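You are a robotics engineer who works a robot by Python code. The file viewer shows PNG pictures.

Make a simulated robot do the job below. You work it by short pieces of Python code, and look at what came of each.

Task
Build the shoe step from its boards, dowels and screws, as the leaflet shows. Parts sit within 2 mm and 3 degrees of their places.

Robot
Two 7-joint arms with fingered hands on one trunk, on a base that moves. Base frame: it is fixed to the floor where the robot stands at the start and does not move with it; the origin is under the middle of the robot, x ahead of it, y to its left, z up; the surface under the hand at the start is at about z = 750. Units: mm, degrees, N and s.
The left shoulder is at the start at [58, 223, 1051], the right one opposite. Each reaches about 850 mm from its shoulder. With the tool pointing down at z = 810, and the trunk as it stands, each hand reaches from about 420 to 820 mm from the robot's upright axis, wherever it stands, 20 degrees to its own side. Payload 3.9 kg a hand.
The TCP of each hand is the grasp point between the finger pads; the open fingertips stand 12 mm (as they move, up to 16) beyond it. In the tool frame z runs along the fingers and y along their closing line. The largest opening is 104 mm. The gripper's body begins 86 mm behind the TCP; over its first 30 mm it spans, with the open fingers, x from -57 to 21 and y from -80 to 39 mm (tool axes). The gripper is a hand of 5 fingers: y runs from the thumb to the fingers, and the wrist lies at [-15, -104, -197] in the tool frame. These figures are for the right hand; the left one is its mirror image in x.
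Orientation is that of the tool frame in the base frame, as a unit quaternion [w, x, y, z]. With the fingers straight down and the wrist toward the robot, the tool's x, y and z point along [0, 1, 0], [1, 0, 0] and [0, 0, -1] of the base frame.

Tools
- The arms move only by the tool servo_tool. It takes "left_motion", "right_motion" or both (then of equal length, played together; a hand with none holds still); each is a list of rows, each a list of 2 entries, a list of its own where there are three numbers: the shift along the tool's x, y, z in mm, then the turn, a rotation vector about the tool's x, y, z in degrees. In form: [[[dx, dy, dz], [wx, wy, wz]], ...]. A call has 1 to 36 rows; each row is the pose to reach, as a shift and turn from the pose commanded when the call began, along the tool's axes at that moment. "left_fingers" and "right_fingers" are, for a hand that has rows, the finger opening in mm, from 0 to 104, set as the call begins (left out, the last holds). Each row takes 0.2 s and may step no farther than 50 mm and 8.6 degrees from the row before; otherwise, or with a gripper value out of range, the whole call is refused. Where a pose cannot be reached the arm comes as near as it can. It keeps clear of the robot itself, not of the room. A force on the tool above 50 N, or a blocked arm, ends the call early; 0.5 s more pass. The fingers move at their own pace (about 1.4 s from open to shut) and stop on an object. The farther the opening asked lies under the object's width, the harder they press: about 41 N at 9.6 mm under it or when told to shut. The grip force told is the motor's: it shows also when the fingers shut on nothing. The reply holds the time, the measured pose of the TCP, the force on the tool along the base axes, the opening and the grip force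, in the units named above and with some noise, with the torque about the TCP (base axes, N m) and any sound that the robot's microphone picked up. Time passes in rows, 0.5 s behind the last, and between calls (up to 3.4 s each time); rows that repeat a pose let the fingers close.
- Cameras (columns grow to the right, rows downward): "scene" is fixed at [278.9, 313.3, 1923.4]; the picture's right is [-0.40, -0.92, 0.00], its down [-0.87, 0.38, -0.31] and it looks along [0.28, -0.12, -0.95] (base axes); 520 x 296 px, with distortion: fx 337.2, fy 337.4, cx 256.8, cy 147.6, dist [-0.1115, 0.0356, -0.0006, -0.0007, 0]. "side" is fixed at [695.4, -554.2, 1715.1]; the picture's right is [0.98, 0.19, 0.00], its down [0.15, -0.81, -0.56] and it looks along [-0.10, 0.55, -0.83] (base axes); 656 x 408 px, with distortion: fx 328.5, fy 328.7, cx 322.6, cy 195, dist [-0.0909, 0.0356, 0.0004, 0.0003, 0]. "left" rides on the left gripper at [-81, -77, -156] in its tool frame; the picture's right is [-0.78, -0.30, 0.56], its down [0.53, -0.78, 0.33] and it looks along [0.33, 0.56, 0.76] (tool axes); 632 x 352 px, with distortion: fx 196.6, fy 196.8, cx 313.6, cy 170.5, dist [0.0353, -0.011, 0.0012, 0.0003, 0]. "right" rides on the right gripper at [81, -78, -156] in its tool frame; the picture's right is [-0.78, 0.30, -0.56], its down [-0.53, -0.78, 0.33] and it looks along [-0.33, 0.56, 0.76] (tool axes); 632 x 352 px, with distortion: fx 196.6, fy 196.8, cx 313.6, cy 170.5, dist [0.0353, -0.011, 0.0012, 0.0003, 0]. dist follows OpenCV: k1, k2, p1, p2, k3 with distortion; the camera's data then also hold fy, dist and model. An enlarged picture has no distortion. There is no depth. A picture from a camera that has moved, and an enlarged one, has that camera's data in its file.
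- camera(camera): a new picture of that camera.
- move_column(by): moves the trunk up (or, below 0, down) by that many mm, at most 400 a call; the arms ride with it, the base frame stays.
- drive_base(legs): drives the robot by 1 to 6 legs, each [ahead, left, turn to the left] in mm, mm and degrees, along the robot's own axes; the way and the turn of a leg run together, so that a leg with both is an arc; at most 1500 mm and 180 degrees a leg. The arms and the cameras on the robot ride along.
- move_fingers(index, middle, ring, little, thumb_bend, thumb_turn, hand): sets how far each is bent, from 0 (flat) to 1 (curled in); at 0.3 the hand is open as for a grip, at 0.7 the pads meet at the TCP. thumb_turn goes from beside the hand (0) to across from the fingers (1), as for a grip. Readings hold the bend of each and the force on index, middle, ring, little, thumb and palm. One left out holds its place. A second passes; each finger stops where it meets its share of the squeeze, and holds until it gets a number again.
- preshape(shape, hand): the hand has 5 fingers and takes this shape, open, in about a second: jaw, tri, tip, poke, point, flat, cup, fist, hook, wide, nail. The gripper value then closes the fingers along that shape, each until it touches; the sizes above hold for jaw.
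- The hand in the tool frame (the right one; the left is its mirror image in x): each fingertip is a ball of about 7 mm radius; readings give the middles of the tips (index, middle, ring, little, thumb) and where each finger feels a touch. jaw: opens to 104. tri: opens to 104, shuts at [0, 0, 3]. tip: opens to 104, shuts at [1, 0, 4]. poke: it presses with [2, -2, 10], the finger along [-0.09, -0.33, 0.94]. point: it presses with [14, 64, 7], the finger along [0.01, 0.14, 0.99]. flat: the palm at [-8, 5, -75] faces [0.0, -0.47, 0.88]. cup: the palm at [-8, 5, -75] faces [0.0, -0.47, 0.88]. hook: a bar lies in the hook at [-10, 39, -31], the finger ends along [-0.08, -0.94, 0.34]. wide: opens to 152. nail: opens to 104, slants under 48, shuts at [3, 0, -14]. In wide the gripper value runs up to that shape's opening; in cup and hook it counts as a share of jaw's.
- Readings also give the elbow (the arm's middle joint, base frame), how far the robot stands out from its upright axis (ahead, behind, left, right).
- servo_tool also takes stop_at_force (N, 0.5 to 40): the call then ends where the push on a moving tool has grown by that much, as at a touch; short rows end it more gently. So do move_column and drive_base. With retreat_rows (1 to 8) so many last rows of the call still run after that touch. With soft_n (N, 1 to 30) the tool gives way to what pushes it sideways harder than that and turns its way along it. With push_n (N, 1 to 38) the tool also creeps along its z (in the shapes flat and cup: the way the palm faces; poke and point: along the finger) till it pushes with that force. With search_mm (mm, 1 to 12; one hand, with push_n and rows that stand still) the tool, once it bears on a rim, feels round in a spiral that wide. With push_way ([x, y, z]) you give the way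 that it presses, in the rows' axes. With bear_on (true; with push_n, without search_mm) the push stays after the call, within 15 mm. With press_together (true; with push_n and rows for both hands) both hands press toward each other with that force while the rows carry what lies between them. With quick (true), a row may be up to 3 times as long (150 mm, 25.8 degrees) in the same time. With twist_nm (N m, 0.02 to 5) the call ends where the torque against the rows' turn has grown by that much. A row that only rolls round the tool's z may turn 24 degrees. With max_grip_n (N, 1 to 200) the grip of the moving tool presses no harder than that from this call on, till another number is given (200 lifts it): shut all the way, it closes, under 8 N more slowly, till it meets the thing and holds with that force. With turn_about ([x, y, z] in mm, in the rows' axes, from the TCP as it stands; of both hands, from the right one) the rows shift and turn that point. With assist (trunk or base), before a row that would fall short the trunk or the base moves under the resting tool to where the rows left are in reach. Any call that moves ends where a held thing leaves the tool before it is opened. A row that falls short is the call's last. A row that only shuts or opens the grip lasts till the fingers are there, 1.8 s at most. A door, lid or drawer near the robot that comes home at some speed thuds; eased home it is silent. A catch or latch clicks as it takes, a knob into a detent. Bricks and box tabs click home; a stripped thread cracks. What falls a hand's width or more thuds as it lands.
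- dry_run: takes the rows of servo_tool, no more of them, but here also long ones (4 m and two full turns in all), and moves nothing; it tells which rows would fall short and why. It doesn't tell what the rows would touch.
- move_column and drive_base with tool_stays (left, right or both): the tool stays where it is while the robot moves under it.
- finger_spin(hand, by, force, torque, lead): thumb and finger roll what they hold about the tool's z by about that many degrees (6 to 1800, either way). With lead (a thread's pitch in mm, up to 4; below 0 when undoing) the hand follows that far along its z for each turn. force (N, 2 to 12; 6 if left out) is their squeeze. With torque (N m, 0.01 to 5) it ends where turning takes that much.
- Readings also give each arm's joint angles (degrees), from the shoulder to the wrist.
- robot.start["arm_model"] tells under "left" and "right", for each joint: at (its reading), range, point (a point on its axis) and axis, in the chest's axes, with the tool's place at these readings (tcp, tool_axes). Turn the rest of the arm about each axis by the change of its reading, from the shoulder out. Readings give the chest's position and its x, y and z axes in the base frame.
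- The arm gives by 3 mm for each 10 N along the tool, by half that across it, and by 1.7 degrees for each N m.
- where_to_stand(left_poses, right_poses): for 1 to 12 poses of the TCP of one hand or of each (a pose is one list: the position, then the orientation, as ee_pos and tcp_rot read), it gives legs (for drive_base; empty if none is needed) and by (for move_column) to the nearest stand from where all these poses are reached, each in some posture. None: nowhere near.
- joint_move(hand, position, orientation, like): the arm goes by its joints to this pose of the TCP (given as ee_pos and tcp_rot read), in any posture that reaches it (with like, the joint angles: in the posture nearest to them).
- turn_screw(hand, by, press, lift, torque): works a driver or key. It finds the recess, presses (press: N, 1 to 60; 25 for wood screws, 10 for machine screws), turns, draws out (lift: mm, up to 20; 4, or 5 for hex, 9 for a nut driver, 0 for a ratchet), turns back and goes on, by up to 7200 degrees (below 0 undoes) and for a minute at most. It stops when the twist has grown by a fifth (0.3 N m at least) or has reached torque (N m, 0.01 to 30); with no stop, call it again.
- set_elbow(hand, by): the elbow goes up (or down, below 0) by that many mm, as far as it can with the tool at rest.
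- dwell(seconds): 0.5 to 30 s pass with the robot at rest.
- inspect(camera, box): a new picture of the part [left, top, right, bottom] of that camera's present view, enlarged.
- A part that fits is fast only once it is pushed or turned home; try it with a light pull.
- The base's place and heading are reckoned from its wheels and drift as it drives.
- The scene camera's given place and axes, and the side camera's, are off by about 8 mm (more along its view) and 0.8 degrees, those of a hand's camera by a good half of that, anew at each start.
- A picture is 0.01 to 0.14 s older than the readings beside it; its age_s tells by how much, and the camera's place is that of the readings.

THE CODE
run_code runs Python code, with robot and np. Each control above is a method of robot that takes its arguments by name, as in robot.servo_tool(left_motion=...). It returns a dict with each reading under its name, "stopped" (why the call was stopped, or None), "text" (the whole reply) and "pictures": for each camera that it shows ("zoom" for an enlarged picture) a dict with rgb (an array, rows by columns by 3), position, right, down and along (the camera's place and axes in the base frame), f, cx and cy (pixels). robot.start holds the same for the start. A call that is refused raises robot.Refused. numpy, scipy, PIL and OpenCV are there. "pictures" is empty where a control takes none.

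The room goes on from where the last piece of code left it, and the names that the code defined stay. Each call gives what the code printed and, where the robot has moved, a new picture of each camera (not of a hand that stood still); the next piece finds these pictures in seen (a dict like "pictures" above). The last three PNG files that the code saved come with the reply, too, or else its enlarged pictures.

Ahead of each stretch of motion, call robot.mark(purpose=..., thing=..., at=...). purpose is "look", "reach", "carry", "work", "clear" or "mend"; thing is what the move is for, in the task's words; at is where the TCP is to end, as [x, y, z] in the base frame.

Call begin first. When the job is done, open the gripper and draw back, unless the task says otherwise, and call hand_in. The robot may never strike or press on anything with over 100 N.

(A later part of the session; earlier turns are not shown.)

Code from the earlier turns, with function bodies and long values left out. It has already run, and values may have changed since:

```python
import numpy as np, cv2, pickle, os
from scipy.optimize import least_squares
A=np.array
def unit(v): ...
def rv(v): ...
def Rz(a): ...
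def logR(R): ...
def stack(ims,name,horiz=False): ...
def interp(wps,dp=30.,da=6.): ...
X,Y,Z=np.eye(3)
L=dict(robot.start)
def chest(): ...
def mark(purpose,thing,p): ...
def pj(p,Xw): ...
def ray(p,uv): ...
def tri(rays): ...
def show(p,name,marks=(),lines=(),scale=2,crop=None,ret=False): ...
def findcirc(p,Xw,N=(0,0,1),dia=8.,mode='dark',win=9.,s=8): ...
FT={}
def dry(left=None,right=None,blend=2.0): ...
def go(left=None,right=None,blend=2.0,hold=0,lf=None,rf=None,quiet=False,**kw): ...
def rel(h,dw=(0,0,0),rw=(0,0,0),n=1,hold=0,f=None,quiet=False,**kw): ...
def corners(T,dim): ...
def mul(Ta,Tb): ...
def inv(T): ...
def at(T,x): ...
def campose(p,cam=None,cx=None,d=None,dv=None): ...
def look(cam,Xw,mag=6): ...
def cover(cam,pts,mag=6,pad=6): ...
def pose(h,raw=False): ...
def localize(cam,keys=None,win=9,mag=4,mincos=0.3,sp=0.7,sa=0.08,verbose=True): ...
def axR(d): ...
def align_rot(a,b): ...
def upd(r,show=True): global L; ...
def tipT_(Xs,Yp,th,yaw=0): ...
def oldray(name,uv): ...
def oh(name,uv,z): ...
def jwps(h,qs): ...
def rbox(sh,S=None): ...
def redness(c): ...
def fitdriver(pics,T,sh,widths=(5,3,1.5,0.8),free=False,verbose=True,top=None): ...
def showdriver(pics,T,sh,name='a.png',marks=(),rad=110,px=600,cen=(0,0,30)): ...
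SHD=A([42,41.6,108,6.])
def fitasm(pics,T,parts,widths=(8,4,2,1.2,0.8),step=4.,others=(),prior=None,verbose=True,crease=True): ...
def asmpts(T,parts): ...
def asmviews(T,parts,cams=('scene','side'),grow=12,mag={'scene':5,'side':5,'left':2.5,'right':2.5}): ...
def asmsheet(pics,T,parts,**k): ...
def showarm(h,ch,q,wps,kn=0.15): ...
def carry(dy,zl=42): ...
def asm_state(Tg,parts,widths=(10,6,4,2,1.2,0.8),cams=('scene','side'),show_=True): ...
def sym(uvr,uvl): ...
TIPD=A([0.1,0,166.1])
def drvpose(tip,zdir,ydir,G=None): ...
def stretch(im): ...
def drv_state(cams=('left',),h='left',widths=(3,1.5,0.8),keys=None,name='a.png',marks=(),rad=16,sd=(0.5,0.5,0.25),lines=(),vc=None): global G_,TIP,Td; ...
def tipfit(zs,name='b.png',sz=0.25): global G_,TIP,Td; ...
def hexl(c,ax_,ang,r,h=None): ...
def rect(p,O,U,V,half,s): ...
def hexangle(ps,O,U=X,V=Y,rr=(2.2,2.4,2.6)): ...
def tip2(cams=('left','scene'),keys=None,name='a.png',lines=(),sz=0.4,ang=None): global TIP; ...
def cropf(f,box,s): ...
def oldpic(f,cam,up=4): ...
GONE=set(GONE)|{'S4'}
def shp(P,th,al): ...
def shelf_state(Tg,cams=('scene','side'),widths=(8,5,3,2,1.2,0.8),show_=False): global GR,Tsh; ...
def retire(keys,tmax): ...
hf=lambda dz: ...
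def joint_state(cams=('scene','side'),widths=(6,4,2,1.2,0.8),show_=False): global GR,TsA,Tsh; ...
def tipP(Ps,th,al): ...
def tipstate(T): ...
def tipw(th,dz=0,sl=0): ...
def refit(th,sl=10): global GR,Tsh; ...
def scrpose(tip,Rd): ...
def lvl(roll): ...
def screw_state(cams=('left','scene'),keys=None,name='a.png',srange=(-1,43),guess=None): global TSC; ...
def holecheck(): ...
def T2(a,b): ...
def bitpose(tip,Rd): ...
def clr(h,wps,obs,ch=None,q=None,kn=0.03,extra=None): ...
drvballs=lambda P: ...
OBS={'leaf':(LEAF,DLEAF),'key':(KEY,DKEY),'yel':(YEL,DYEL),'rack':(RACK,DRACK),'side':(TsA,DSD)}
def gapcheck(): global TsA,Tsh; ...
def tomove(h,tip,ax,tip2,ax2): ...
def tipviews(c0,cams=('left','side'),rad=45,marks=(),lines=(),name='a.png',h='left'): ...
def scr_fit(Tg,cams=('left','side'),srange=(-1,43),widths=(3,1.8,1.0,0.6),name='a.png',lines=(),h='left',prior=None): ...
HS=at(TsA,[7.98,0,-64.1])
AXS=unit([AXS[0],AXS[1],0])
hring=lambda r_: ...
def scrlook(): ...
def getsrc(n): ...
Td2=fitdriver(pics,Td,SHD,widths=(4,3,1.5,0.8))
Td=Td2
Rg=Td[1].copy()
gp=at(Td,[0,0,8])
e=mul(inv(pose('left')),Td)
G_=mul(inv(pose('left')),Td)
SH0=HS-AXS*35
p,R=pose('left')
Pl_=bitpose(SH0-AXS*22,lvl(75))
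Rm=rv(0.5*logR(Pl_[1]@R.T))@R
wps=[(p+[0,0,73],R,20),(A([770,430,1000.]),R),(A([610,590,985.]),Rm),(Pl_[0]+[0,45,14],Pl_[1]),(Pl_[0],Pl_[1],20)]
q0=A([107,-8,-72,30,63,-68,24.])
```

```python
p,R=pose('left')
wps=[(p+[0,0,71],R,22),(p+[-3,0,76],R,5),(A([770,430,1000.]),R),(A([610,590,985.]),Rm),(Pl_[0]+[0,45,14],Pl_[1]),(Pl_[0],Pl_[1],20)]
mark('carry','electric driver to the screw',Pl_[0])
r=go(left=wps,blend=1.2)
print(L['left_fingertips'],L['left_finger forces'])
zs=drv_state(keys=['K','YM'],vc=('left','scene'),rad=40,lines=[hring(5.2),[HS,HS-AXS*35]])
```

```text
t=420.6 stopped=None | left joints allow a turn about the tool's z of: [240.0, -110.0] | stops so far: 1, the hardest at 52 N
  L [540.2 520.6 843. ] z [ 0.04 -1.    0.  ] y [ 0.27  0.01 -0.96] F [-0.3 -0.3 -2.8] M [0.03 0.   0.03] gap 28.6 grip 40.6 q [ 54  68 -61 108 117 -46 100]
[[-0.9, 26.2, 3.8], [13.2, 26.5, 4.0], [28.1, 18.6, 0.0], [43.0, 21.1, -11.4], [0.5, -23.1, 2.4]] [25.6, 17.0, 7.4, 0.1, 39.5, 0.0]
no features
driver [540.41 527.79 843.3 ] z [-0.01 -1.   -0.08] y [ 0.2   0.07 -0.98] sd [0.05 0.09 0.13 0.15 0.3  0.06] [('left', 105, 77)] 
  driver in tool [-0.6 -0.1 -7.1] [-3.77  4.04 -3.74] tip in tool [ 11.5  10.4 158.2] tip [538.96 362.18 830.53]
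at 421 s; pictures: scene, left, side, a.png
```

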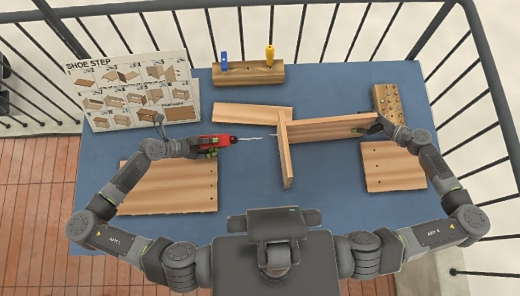

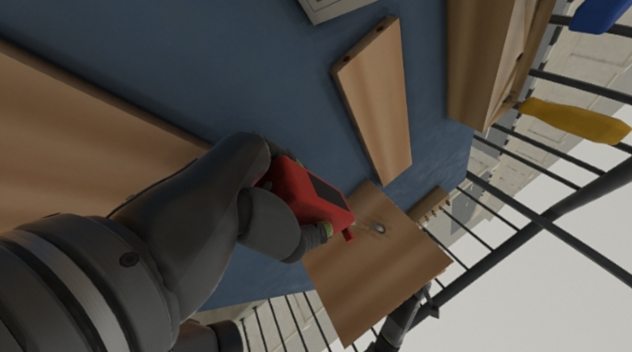

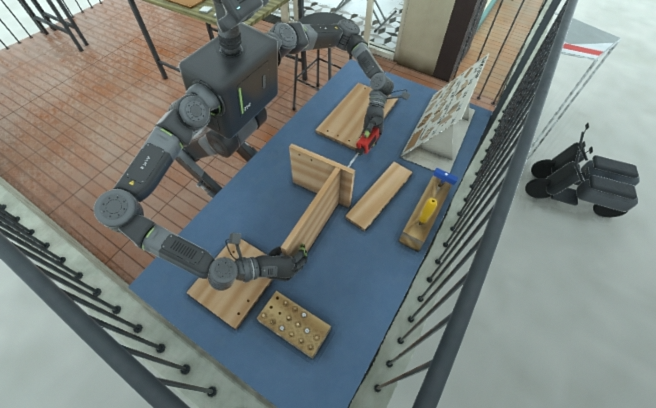

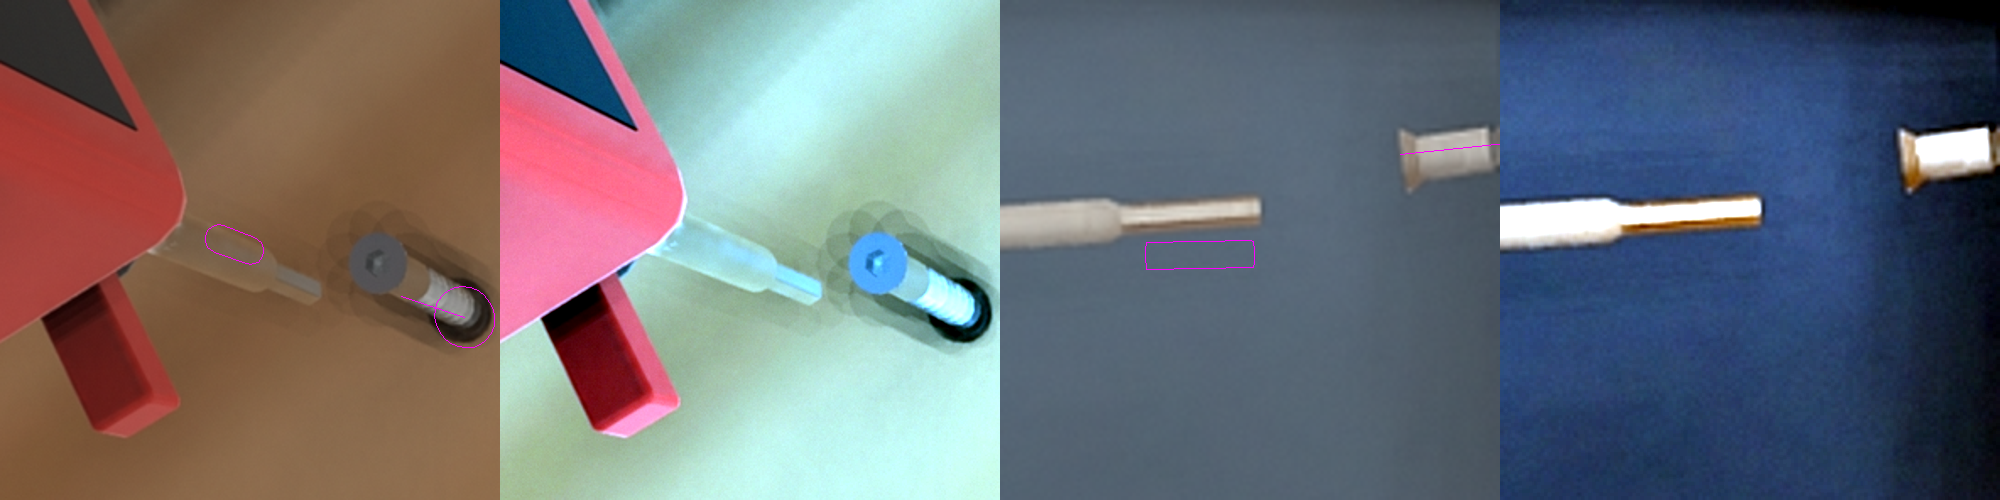

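```python
print(getsrc('fitdowel')); print(getsrc('dowelpts')); print(getsrc('tri')); print(getsrc('showdowel')); print(getsrc('findcirc'))
G_=(A([0.5,-0.5,-7.1]),np.eye(3)); Td=mul(pose('left'),G_); TIP=at(Td,TIPD); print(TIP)
zs=[look(c,TIP+[0,10,0],6) for c in ('left','scene','side')]
ims=[show(z,None,lines=[[TIP,TIP-Td[1][:,2]*110],hring(5.2)],scale=1.2) for z in zs]; stack(ims,'a.png')
```

```text
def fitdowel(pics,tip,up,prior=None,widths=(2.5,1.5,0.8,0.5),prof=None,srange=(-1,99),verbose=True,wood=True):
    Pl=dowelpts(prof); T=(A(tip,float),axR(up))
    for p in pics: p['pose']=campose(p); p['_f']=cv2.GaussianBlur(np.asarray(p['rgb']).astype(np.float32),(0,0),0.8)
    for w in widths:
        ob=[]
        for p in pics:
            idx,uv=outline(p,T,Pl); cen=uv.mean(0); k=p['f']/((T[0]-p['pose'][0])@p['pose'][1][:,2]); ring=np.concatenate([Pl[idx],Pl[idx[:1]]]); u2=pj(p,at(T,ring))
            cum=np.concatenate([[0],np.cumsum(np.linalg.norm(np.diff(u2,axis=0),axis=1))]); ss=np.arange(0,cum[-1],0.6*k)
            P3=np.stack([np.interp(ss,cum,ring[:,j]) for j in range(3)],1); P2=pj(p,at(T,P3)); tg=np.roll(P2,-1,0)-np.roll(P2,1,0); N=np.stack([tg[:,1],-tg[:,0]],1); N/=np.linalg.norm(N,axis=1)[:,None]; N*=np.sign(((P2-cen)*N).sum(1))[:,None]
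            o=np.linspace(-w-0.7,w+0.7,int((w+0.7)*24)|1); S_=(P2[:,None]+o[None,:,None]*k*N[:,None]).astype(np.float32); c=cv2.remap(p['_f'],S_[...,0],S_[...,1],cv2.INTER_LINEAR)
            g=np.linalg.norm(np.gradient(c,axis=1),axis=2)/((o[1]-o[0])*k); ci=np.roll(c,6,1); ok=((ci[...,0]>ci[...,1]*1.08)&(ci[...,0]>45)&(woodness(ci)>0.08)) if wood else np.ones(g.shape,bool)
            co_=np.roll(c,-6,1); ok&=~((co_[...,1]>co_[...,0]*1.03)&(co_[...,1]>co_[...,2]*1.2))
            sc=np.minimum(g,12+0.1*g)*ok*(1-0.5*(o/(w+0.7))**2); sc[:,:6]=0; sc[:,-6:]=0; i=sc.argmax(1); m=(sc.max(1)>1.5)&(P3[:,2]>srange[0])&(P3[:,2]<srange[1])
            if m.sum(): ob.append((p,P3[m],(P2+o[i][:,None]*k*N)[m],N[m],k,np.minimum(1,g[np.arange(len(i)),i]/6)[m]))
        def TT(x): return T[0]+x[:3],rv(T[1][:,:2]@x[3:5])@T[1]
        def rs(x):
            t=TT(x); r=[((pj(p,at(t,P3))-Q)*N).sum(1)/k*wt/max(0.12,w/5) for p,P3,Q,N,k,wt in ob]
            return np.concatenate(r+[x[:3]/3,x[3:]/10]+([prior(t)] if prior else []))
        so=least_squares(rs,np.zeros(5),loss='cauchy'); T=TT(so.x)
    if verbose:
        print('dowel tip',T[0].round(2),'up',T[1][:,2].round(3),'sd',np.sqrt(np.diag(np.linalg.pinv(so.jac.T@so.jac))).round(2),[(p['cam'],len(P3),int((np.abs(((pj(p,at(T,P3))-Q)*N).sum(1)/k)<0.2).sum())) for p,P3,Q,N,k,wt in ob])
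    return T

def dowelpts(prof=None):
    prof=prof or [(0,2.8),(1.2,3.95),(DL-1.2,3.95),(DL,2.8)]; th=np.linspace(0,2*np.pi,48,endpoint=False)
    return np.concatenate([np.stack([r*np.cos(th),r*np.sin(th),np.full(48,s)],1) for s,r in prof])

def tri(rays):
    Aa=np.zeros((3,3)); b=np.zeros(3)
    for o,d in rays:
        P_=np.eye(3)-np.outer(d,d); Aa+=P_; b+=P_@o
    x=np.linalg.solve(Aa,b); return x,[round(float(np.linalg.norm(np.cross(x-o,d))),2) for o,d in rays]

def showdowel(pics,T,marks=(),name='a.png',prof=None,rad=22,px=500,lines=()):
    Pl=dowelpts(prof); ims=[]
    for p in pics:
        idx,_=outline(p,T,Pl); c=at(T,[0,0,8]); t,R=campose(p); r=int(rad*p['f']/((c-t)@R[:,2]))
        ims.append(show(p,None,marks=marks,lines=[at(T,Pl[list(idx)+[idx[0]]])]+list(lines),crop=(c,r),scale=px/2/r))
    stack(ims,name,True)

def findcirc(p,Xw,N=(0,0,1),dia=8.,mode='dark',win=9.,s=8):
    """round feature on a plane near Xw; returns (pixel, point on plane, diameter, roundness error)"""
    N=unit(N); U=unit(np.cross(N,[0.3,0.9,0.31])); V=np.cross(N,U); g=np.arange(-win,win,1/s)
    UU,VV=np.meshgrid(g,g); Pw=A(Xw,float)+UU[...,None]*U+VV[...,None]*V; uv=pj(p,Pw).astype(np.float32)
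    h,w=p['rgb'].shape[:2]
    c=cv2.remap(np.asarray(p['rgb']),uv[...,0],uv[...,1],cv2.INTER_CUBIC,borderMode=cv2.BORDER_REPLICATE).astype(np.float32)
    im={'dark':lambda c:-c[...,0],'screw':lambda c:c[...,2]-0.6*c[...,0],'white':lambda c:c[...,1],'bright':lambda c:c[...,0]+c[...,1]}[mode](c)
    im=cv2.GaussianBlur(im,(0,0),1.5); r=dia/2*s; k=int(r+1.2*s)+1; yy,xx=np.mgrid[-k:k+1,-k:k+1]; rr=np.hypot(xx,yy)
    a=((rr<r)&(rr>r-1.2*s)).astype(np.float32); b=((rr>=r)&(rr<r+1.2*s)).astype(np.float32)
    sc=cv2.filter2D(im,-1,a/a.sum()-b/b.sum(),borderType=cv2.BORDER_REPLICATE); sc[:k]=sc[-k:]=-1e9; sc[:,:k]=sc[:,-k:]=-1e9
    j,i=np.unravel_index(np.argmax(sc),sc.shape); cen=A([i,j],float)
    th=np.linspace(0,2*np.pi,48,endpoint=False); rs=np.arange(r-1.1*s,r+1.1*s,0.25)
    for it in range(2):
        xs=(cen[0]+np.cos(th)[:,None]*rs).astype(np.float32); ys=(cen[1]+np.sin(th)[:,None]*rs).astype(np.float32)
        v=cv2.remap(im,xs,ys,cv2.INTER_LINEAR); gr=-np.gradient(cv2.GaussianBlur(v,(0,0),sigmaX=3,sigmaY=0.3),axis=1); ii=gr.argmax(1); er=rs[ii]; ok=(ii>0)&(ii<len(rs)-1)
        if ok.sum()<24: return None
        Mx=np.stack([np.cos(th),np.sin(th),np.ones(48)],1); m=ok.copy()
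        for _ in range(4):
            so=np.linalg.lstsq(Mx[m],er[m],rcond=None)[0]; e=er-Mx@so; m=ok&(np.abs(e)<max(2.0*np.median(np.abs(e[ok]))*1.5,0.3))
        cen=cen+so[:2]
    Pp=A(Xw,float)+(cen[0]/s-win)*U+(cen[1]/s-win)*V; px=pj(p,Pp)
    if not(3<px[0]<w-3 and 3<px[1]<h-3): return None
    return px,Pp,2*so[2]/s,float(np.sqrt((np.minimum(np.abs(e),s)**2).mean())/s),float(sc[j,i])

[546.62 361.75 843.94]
at 421 s; pictures: a.png
```

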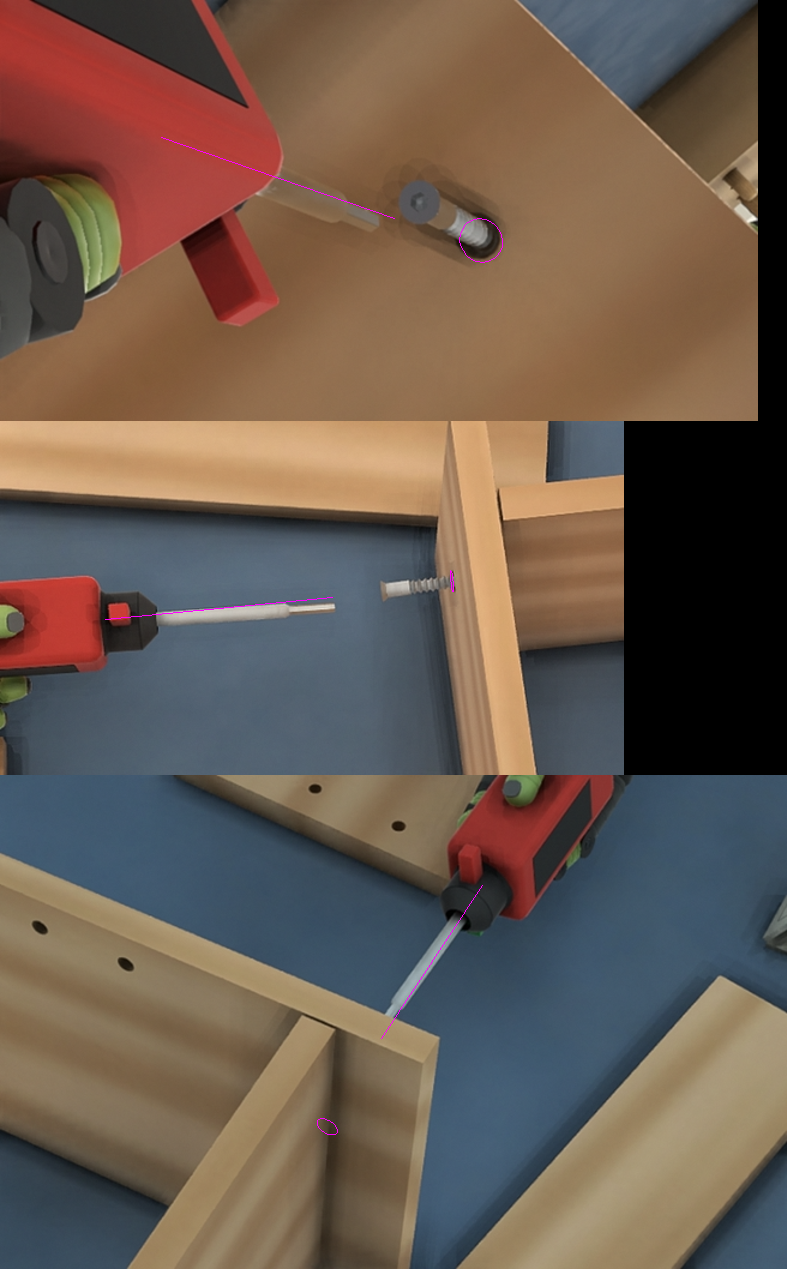

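```python
open('/workdir/runs/start0/lib16.py','w').write('''
def _prep(p):
    p['pose']=campose(p)
    if '_f' not in p: p['_f']=cv2.GaussianBlur(np.asarray(p['rgb']).astype(np.float32),(0,0),0.8)
def _samp(p,P):
    uv=pj(p,P).astype(np.float32); h,w=p['rgb'].shape[:2]
    return cv2.remap(p['_f'],uv[...,0],uv[...,1],cv2.INTER_LINEAR),((uv[...,0]>1)&(uv[...,0]<w-2)&(uv[...,1]>1)&(uv[...,1]<h-2)).all()
def midline(p,P0,d,s0,s1,r,w):
    _prep(p); c=P0+d*(s0+s1)/2; n=unit(np.cross(d,c-p['pose'][0])); o=np.arange(-(r+w+0.6),r+w+0.6,0.05); ss=np.linspace(s0,s1,12)
    im,ok=_samp(p,P0+ss[:,None,None]*d+o[None,:,None]*n)
    if not ok: return None
    g=np.sqrt(np.linalg.norm(np.gradient(im.mean(0),axis=0),axis=1)); oo=np.arange(-w,w,0.02)
    sc=A([np.interp(oo-rr,o,g)+np.interp(oo+rr,o,g) for rr in r+np.arange(-0.25,0.26,0.05)]); i,j=np.unravel_index(sc.argmax(),sc.shape)
    return c+oo[j]*n,n,(s0+s1)/2,r-0.25+0.05*i
def endedge(p,P0,d,r,w):
    _prep(p); v=unit(P0-p['pose'][0]); n=unit(np.cross(d,v)); m=unit(np.cross(v,n)); m*=np.sign(m@d); o=np.arange(-w-1,w+1,0.05)
    im,ok=_samp(p,P0+np.linspace(-r*0.5,r*0.5,7)[:,None,None]*n+o[None,:,None]*m)
    g=np.linalg.norm(np.gradient(im.mean(0),axis=0),axis=1); g[:10]=0; g[-10:]=0; k=np.where(g>0.6*g.max())[0][0]
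    while g[k+1]>g[k]: k+=1
    return P0+(o[k]+r*abs(d@v))*m,m
def axfit(segs,P0,d,ends=(),pts=(),widths=(4,1.5,0.7),sd=(30,30),extra=None,verbose=True):
    """segs (pic,s0,s1,r); ends (pic,r); pts (pic,pixel,s); d points from the end P0 into the thing"""
    P0=A(P0,float); d=unit(d); Pi,di=P0.copy(),d.copy()
    for w in widths:
        ob=[m for m in (midline(p,P0,d,a,b,r,min(w,r*1.6)) for p,a,b,r in segs) if m is not None]; en=[endedge(p,P0,d,r,w) for p,r in ends]; U=axR(d)[:,:2]
        def rs(x):
            P=P0+x[:3]; e=unit(d+U@x[3:]); r=[(P+e*s-c)@n/0.1 for c,n,s,_ in ob]+[(P-c)@m/0.15 for c,m in en]
            for p,px,s in pts:
                o_,dd=ray(p,px); r+=list(np.cross(P+e*s-o_,dd)/0.1)
            return np.concatenate([r,(P-Pi)/sd[0],(e-di)/np.radians(sd[1])]+([extra(P,e)] if extra else []))
        so=least_squares(rs,np.zeros(5),loss='soft_l1',f_scale=2); P0=P0+so.x[:3]; d=unit(d+U@so.x[3:])
    if verbose: print('  axis',P0.round(2),d.round(4),'res',(so.fun[:len(ob)+len(en)]*0.1).round(2),'r',np.round([o[3] for o in ob],2))
    return P0,d
def cyl(p,P0,d,s0,s1,r):
    n=unit(np.cross(d,P0-campose(p)[0])); return [P0+d*s0+n*r,P0+d*s1+n*r,P0+d*s1-n*r,P0+d*s0-n*r,P0+d*s0+n*r]
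def circ(c,d,r):
    U=axR(d); t=np.linspace(0,2*np.pi,33); return c+r*(np.cos(t)[:,None]*U[:,0]+np.sin(t)[:,None]*U[:,1])
''')
exec(open('/workdir/runs/start0/lib16.py').read())
zl,zc,zd=zs
t0,res=tri([ray(zl,A([374,222])/1.2),ray(zc,A([335,607-422])/1.2)]); print(t0,res)
h0,res=tri([ray(zl,A([419,202])/1.2),ray(zc,A([382,590-422])/1.2)]); print(h0,res)
d0=unit(Td[0]-t0)
TIP,BD=axfit([(zc,2,18,2.15),(zc,28,45,3.7),(zc,45,62,3.7),(zc,62,80,3.7),(zd,28,45,3.7),(zd,45,62,3.7),(zd,62,78,3.7),(zl,3,16,2.15),(zl,30,50,3.7)],t0,d0,ends=[(zc,2.15)],widths=(2,1,0.6))
fc=findcirc(zl,h0,N=unit(h0-HS),dia=10,mode='screw',win=9); print(fc)
HD,SD=axfit([(zc,4,8,3.5),(zc,8,13,3.5),(zc,16,30,3.0),(zl,9,13,3.5)],h0,unit(HS-h0),ends=[(zc,5)],pts=[(zl,fc[0],0)],widths=(1.5,0.8))
print('head rel hole',HD-HS,'axis at face',(HD+SD*((HS-HD)@AXS)/(SD@AXS)-HS).round(2),'angle',np.degrees(np.arccos(SD@AXS)))
print('hole in left',findcirc(zl,HS,N=AXS,dia=10.5,mode='dark',win=9))
ims=[show(z,None,lines=[cyl(z,TIP,BD,0,22,2.15),cyl(z,TIP,BD,24,85,3.7),cyl(z,HD,SD,2,14,3.5),circ(HD,SD,5),hring(5.2)],crop=(TIP+[0,-8,0],r_),scale=400/r_) for z,r_ in ((zl,130),(zc,110))]; stack(ims,'a.png',True)
```

```text
[542.61 360.66 841.36] [0.24, 0.24]
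[550.76 337.31 837.9 ] [0.82, 0.82]
  axis [542.16 360.96 841.24] [-0.01  1.    0.  ] res [-0.06  0.08  0.03 -0.05  0.03  0.03 -0.06 -0.04  0.03 -0.  ] r [2.   3.45 3.45 3.45 3.5  3.5  3.5  2.05 3.45]
(array([349.1, 167.9]), array([550.04, 337.21, 837.43]), np.float64(10.138043735488216), 0.07874579590884168, 33.247337341308594)
  axis [550.46 337.87 837.72] [ 0.04 -0.98  0.2 ] res [-0.23 -0.22  0.13  0.   -0.11] r [3.35 3.35 2.75 3.5 ]
head rel hole [-0.89 34.47 -6.57] axis at face [0.35 0.02 0.29] angle 11.291257681415944
hole in left (array([397.39, 195.99]), array([551.46, 303.41, 842.76]), np.float64(11.109090932692208), 0.30086020426971516, 32.860836029052734)
at 421 s; pictures: a.png
```

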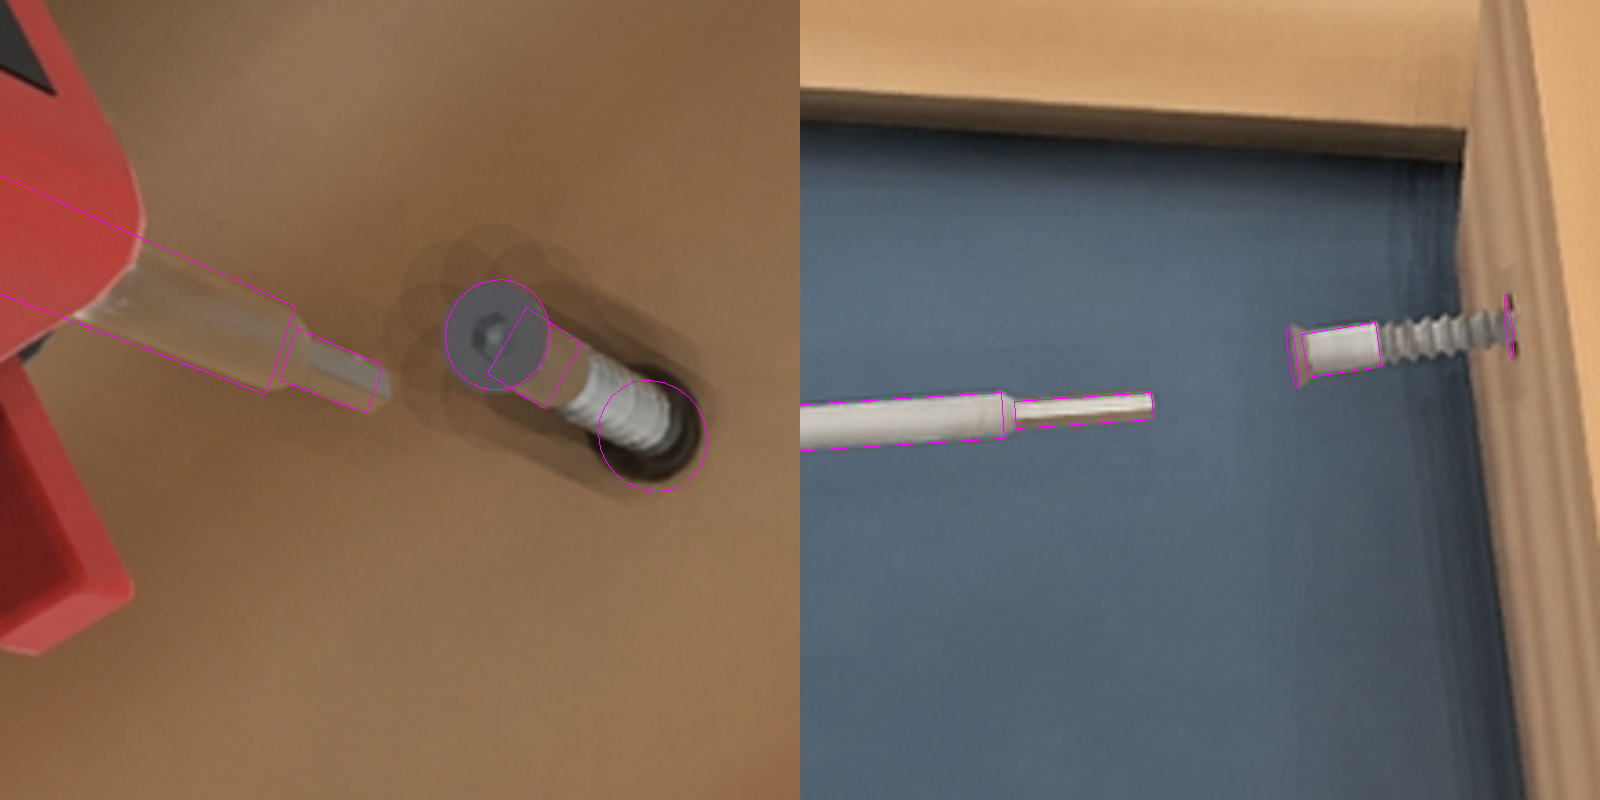

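```python
print(getsrc('getdv')); print(getsrc('campose')); print({k:FT[k].round() for k in FT if k not in GONE} if 'GONE' in globals() else list(FT))
UU=unit(X-SD*SD[0]); VV=np.cross(SD,UU); print(UU,VV)
ps=[look('left',(HD+TIP)/2,6) for i in range(6)]
a,cen,o=hexangle(ps,A(fc[1]),UU,VV)
av=np.mean([np.asarray(p_['rgb']).astype(np.float32) for p_ in ps],0); zz=dict(ps[0],rgb=av.astype(np.uint8))
ps2=[look('scene',TIP,6) for i in range(6)]; zz2=dict(ps2[0],rgb=np.mean([np.asarray(p_['rgb']).astype(np.float32) for p_ in ps2],0).astype(np.uint8))
stack([o,stretch(show(zz,None,crop=(TIP+BD*8,36),scale=7)),stretch(show(zz2,None,crop=(TIP+BD*8,24),scale=10))],'a.png',True)
```

```text
{'A1': array([537., 346., 766.]), 'A2': array([527., 405., 766.]), 'A3': array([517., 464., 766.]), 'A4': array([420., 464., 766.]), 'A5': array([377., 457., 766.]), 'B1': array([499., -51., 766.]), 'B2': array([439., -51., 766.]), 'B3': array([379., -51., 766.]), 'B4': array([ 515., -146.,  766.]), 'B5': array([ 515., -190.,  766.]), 'E': array([837., 401., 976.]), 'K': array([839., 487., 886.]), 'S1': array([ 709., -131.,  805.]), 'S2': array([ 679., -101.,  805.]), 'S3': array([ 649., -161.,  805.]), 'T1': array([456., 872., 766.]), 'T2': array([403., 872., 766.]), 'T3': array([356., 872., 766.]), 'T4': array([454., 552., 766.]), 'T5': array([401., 552., 766.]), 'T6': array([354., 552., 766.]), 'Y': array([835., 316., 950.]), 'x1': array([ 561.,  184., 1054.]), 'x2': array([ 501.,  177., 1054.]), 'x3': array([ 442.,  171., 1054.]), 'x4': array([ 501.,  182., 1054.]), 'x5': array([ 441.,  175., 1054.]), 'x6': array([ 503.,  173., 1054.]), 'x7': array([ 443.,  166., 1054.]), 'x8': array([ 503.,  172., 1054.]), 'x9': array([ 506.,  174., 1055.]), 'x10': array([ 504.,  174., 1054.]), 'oA1_290':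 array([830., 134., 766.]), 'oA2_290': array([770., 134., 766.]), 'oA3_290': array([710., 135., 766.]), 'oA4_290': array([694.,  40., 766.]), 'oA5_290': array([694.,  -4., 766.]), 'oS1_150': array([ 705., -128.,  805.]), 'oS2_150': array([675., -97., 805.]), 'oS3_150': array([ 644., -157.,  805.]), 'oS4_150': array([ 615., -126.,  805.]), 'YM': array([840., 320., 946.]), 'RH': array([835., 400., 818.]), 'HS': array([551., 303., 844.])}
[ 1.    0.03 -0.01] [0.   0.2  0.98]
  hex r 2.4 angle 18 centre [550.04 337.21 837.43] score 2.3
at 421 s; pictures: a.png
```

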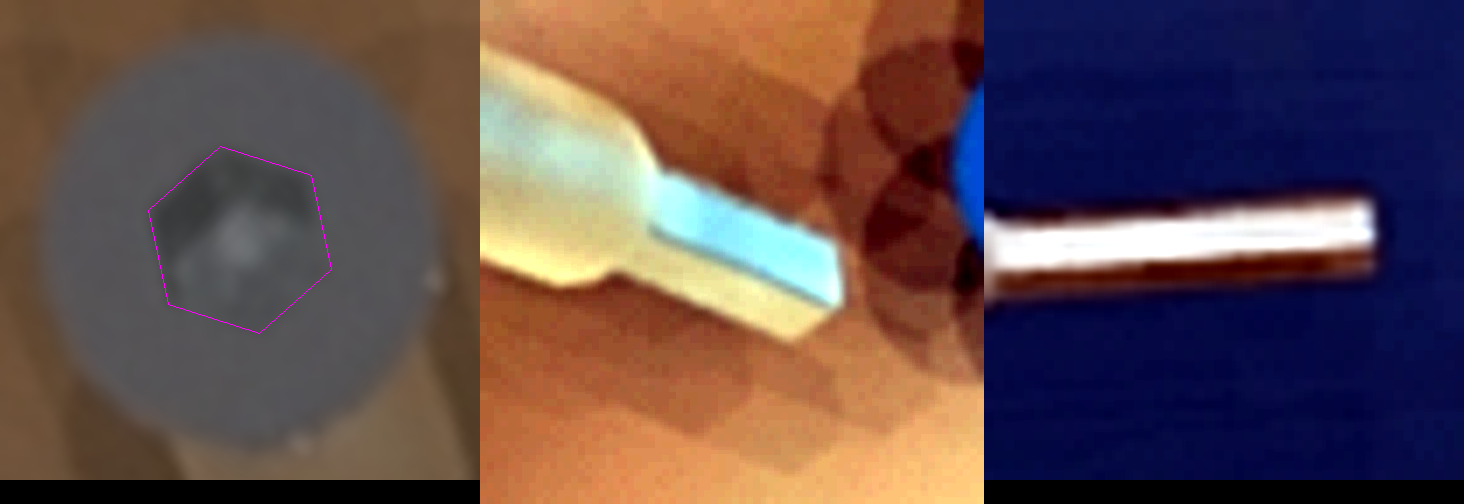

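```python
exec('''
def hexpts(c,d,ang,r):
    U=unit(X-d*d[0]); V=np.cross(d,U); return A([c+r*(np.cos(np.radians(ang+60*i))*U+np.sin(np.radians(ang+60*i))*V) for i in range(7)])
def avg(cam,P,n=4,mag=6):
    ps=[look(cam,P,mag) for i in range(n)]; return dict(ps[0],rgb=np.mean([np.asarray(p_['rgb']).astype(np.float32) for p_ in ps],0).astype(np.uint8))
def bitangle(p,tip,ax,r=2.25,s=(4,16)):
    """ax: tip direction (out of the driver); angle from +X toward ax x X"""
    _prep(p); best=(-1,); cam=p['pose'][0]; v=unit(tip-cam); n=unit(np.cross(ax,v)); o=np.arange(-4,4,0.04)
    im,_=_samp(p,tip-np.linspace(*s,14)[:,None,None]*ax+o[None,:,None]*n); g=np.sqrt(np.linalg.norm(np.gradient(im.mean(0),axis=0),axis=1))
    for a in np.arange(0,60,1.):
        H=hexpts(tip,ax,a,r)[:6]-tip; oo=H@n; vis=(H@v<0)|(np.abs(oo)>np.abs(oo).max()-1e-6); inner=vis&(np.abs(oo)<np.abs(oo).max()-0.25)
        for sh in np.arange(-0.6,0.61,0.04):
            sc=np.interp(sh+oo.max(),o,g)+np.interp(sh+oo.min(),o,g)+np.interp(sh+oo[inner],o,g).mean()
            if sc>best[0]: best=(sc,a,sh)
    print('  bit angle',best); return best[1]
''')
ab=bitangle(zz,TIP,-BD); ab2=bitangle(zz2,TIP,-BD)
def hexlines(tip,ax,a,r=2.25,h=18):
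    P=hexpts(tip,ax,a,r); return [P]+[[q,q-ax*h] for q in P[:6]]
stack([show(zz,None,lines=hexlines(TIP,-BD,ab),crop=(TIP+BD*8,36),scale=7),show(zz2,None,lines=hexlines(TIP,-BD,ab),crop=(TIP+BD*8,24),scale=10)],'a.png',True)
print(localize('left',keys=['T4','T5','T6','YM','K','RH'],mincos=0.1,sp=1.0))
```

```text
bit angle (np.float64(4.2279355093205275), np.float64(8.0), np.float64(5.551115123125783e-16))
  bit angle (np.float64(5.5089882888274335), np.float64(56.0), np.float64(-0.1599999999999996))
no features
None
at 421 s; pictures: a.png
```

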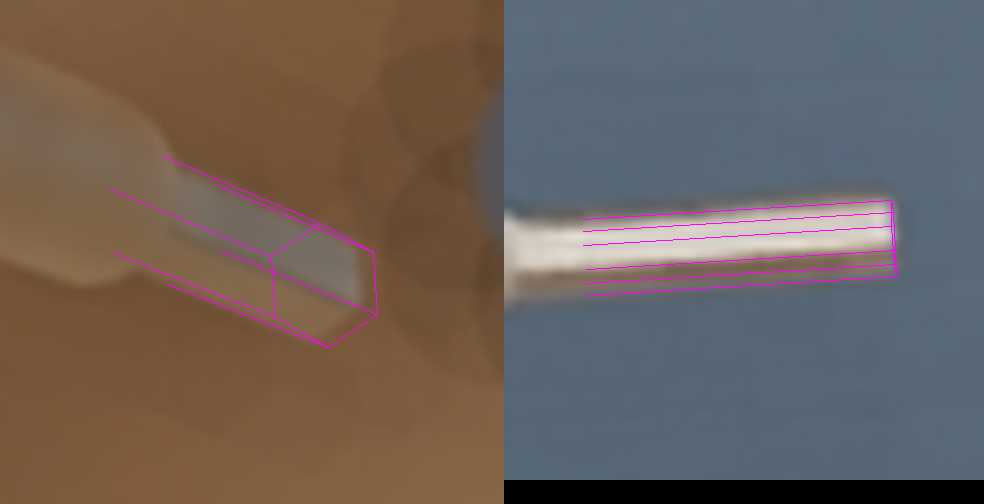

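```python
open('/workdir/runs/start0/lib17.py','w').write('''
def hexpts(c,d,ang,r):
    U=unit(X-d*d[0]); V=np.cross(d,U); return A([c+r*(np.cos(np.radians(ang+60*i))*U+np.sin(np.radians(ang+60*i))*V) for i in range(7)])
def hexlines(tip,ax,a,r=2.2,h=18):
    P=hexpts(tip,ax,a,r); return [P]+[[q,q-ax*h] for q in P[:6]]
def hextip(p,tip,ax,a0,r=2.2,win=1.6,da=12,s0=0.5):
    """tip of the hex bit in one picture, kept in the plane across ax"""
    _prep(p); f=p['_f']; G=np.sqrt(np.sqrt((cv2.Sobel(f,cv2.CV_32F,1,0)**2+cv2.Sobel(f,cv2.CV_32F,0,1)**2).sum(-1))); v=unit(tip-p['pose'][0]); n=unit(np.cross(ax,v)); m=np.cross(n,ax); best=(-1,)
    g=np.arange(-win,win+.01,0.05); off=(g[:,None,None]*n+g[None,:,None]*m).reshape(-1,3); du=pj(p,tip+off)-pj(p,tip)
    for a in a0+np.arange(-da,da+1,2.):
        H=hexpts(tip,ax,a,r)[:6]; oo=(H-tip)@n; vis=np.where(((H-tip)@v<-0.1)|(oo==oo.max())|(oo==oo.min()))[0]; vis=vis[np.argsort(oo[vis])]
        Pl=np.concatenate([H[i]-np.linspace(s0+1,15,10)[:,None]*ax for i in vis]); Pe=np.concatenate([H[i]+(H[j]-H[i])*np.linspace(.1,.9,8)[:,None] for i,j in zip(vis[:-1],vis[1:])])
        sc=0
        for P,w in ((Pl,1.),(Pe,0.8)):
            uv=(pj(p,P)[None]+du[:,None]).astype(np.float32); sc=sc+w*cv2.remap(G,uv[...,0],uv[...,1],cv2.INTER_LINEAR).mean(1)
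        k=sc.argmax()
        if sc[k]>best[0]: best=(sc[k],a,tip+off[k])
    return best[2],best[1]
def onplane(p,px,P,N):
    o,d=ray(p,px); return o+d*((P-o)@N)/(d@N)
''')
exec(open('/workdir/runs/start0/lib17.py').read())
tl,ab=hextip(zz,TIP,-BD,65); print('tip (left cam)',tl.round(2),ab)
fh=findcirc(zz,HD,N=SD,dia=10,mode='screw',win=9); hl=fh[1]; print('head (left cam)',hl.round(2),fh[2:])
nn=unit(np.cross(AXS,HD-campose(zz2)[0]))
print('scene-lateral: head-tip scene',((HD-TIP)@nn).round(2),'left',((hl-tl)@nn).round(2))
fo=findcirc(zz,HS,N=AXS,dia=10.6,mode='dark',win=9); print(fo)
stack([show(zz,None,lines=hexlines(tl,-BD,ab)+[circ(hl,SD,5)],crop=(TIP+[0,-8,0],50),scale=6),show(zz,None,lines=[circ(fo[1],AXS,5.3)],crop=(HS,50),scale=6)],'a.png',True)
```

```text
tip (left cam) [541.88 360.96 840.72] 65.0
head (left cam) [550.11 337.84 837.61] (np.float64(10.134096763150696), 0.08449577418774544, 32.47850799560547)
scene-lateral: head-tip scene 5.45 left 5.53
(array([383.72, 195.99]), array([551.46, 303.41, 842.77]), np.float64(11.111572738457335), 0.2945522967176982, 33.58353805541992)
at 421 s; pictures: a.png
```

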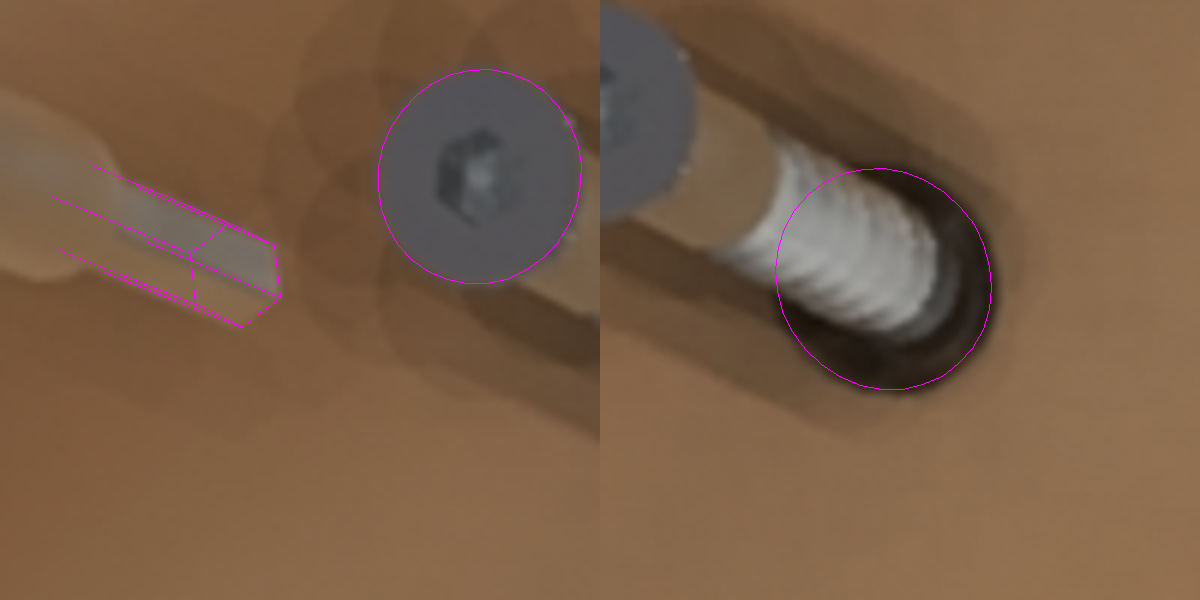

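```python
def tipmove(h,tip,ax,tip2,ax2,roll=0):
    p,R=pose(h); Q=rv(unit(ax2)*roll)@align_rot(ax,ax2); return A(tip2,float)+Q@(p-tip),Q@R
axd=unit(AXS+[0,0,0.02])
P1=tipmove('left',tl,-BD,hl-SD*3.2,axd,13)
TT_=at(inv(pose('left')),tl); TA_=pose('left')[1].T@(-BD); print(P1[0].round(1),TT_.round(1),TA_.round(3))
mark('reach','screw head with the driver bit',P1[0])
r=go(left=[(P1[0]-axd*6,P1[1],8,5),(P1[0],P1[1],4,5)],blend=1.0,hold=1)
def bitrel(h='left',sepmin=0,name='a.png',head=True):
    global tl,hl,BD,TT_,TA_,ab,HD,TIP
    P=pose(h); t=at(P,TT_); d=-P[1]@TA_; zl=avg(h,t,3); zc=avg('scene',t+d*15,3); zd=look('side',t+d*40,6)
    TIP,BD=axfit([(zc,4,18,2.05),(zc,28,45,3.45),(zc,45,62,3.45),(zc,62,80,3.45),(zd,45,62,3.45),(zd,62,78,3.45),(zl,3,16,2.1),(zl,30,50,3.45)],t,d,ends=[(zc,2.1)],widths=(1.5,0.8),sd=(3,1))
    tl,ab=hextip(zl,TIP,-BD,ab,win=1.6,da=20); TT_=at(inv(P),tl); TA_=P[1].T@(-BD)
    c,m=endedge(zc,HD+unit(np.cross(SD,HD-campose(zc)[0]))*3.6,SD,1.0,1.2); c2,_=endedge(zc,HD-unit(np.cross(SD,HD-campose(zc)[0]))*3.6,SD,1.0,1.2)
    fh=findcirc(zl,hl,N=SD,dia=10.1,mode='screw',win=8.5); hl=fh[1]
    e=hl-tl; print('  tip',tl.round(2),'ang',ab,'head',hl.round(2),np.round(fh[2:],2),'ahead %.2f'%(e@AXS),'lateral',(e-AXS*(e@AXS)).round(2))
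    ml=midline(zc,HD,SD,3,12,3.4,1.5); mb=midline(zc,TIP,BD,2,14,2.05,1.5); print('  scene lateral %.2f left %.2f'%((ml[0]-SD*7.5-(mb[0]-BD*8))@ml[1],e@ml[1]))
    stack([show(zl,None,lines=hexlines(tl,-BD,ab)+[circ(hl,SD,5)],crop=(tl,45),scale=6),stretch(show(zl,None,crop=(tl,45),scale=6)),show(zc,None,crop=(tl,45),scale=6,marks=[tl,hl])],name,True); return zl,zc
ab=78.
zl,zc=bitrel()
```

```text
[541.2 500.4 835.3] [  6.1   1.3 159.6] [ 0.04 -0.    1.  ]
t=422.2 stopped=None | left joints allow a turn about the tool's z of: [230.0, -130.0] | stops so far: 1, the hardest at 52 N
  L [541.9 500.1 835.3] z [ 0.09 -0.99  0.04] y [ 0.47  0.01 -0.88] F [ 1.  -0.4 -3. ] M [ 0.   -0.01  0.01] gap 28.7 grip 41.4 q [ 51  68 -64 113 111 -29  96]
  axis [552.1  338.14 840.25] [-0.1   0.99 -0.07] res [ 0.49 -0.52 -0.18  0.19 -0.05  0.17  0.07 -0.2   0.  ] r [2.05 3.2  3.2  3.2  3.35 3.6  2.35 3.7 ]
  tip [553.31 338.24 839.91] ang 98.0 head [550.6  337.94 838.02] [10.11  0.21 28.03] ahead 0.16 lateral [-2.71 -0.14 -1.89]
  scene lateral -2.72 left -3.20
at 422 s; pictures: scene, left, side, a.png
```

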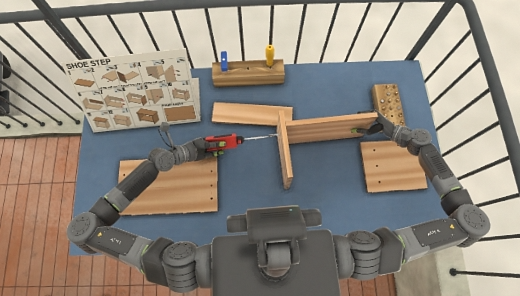

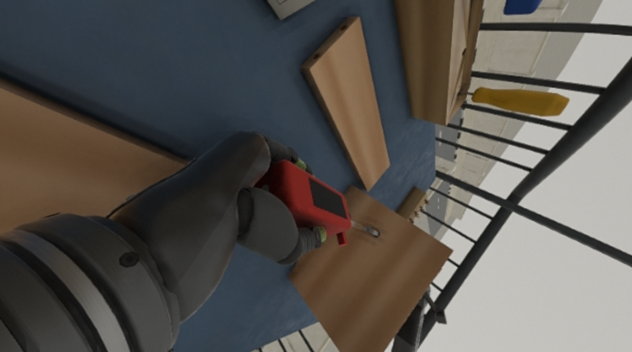

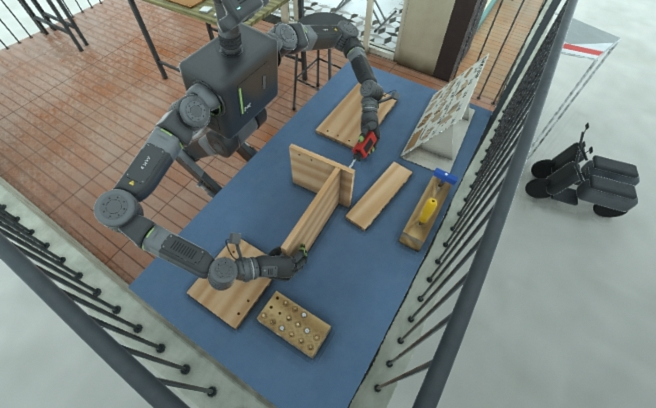

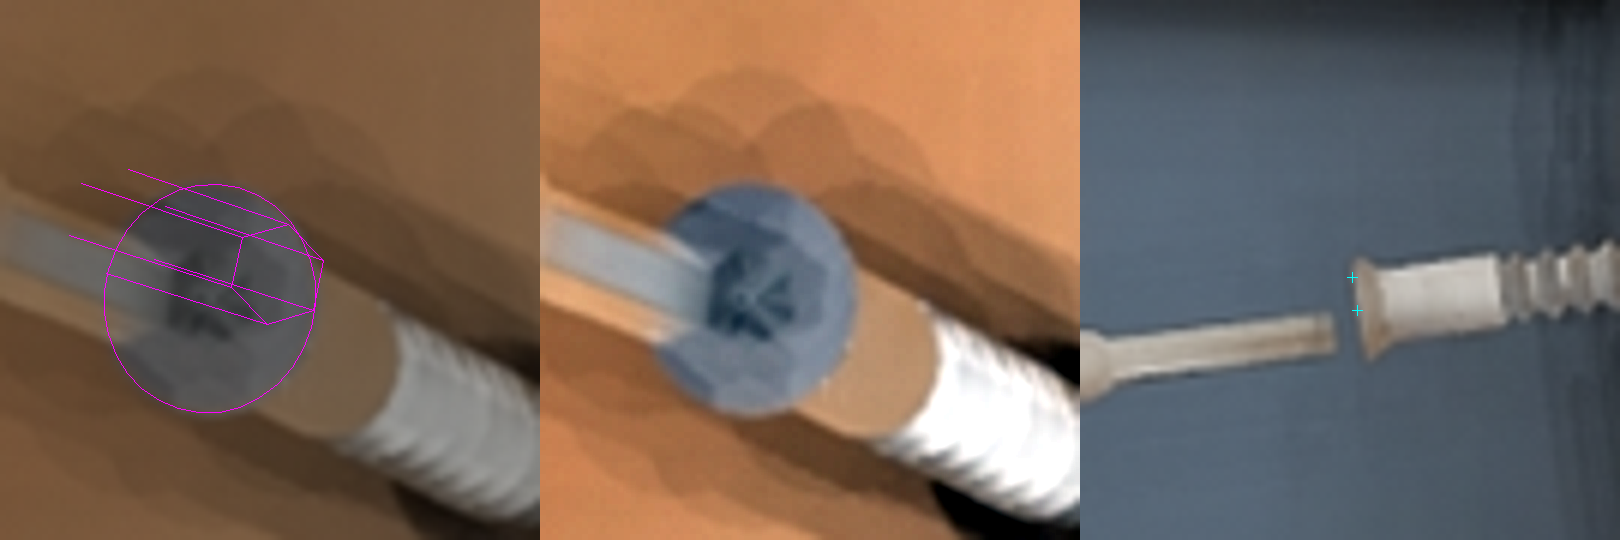

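```python
print(L['left_fingertips'],L['left_finger forces'],L.get('left_touch'),L['left_bend'])
best=None
for tw in (0,-12,-24):
    Tg=mul(pose('left'),(A([0,0,-7.]),Rz(tw)))
    pics=[cover(c,list(corners(Tg,SHD[:3])),6,pad=8) for c in ('scene','side')]
    T_=fitdriver(pics,Tg,SHD,widths=(5,3,1.5,0.8)); e=mul(inv(pose('left')),T_); print(e[0].round(1),logR(e[1]).round(1))
pl=cover('left',list(corners(Tg,SHD[:3])),4,pad=8)
showdriver(pics+[pl],T_,SHD,rad=90,px=600)
```

```text
[[-3.3, 25.4, 3.9], [10.9, 26.0, 3.6], [27.6, 20.5, 0.2], [43.0, 21.1, -11.4], [6.6, -24.0, 1.9]] [22.0, 16.6, 2.4, 0.0, 37.4, 0.0] [[-4.0, 22.1, 3.9], [10.8, 23.0, 3.8], [23.7, 20.2, -0.6], None, [6.2, -19.8, 2.6]] [0.56, 0.54, 0.6, 0.62, 0.58, 1.0]
driver [538.8  506.86 831.55] z [ 0.06 -1.    0.03] y [ 0.58  0.01 -0.81] sd [0.02 0.05 0.06 0.08 0.14 0.04] [('scene', 173, 108), ('side', 155, 114)] 
[ 3.8  1.9 -7.2] [0.6 1.5 7.3]
driver [539.85 507.94 834.73] z [ 0.06 -1.    0.03] y [ 0.31 -0.01 -0.95] sd [0.03 0.06 0.1  0.13 0.24 0.05] [('scene', 64, 38), ('side', 118, 81)] 
[ 1.3 -0.4 -8. ] [  0.2   1.8 -10.5]
driver [539.43 508.05 827.79] z [ 0.06 -1.    0.03] y [ 0.07 -0.03 -1.  ] sd [0.03 0.06 0.07 0.13 0.18 0.04] [('scene', 163, 110), ('side', 75, 53)] 
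[ 4.9  5.5 -8.4] [  0.1   1.7 -24.6]
at 422 s; pictures: a.png
```

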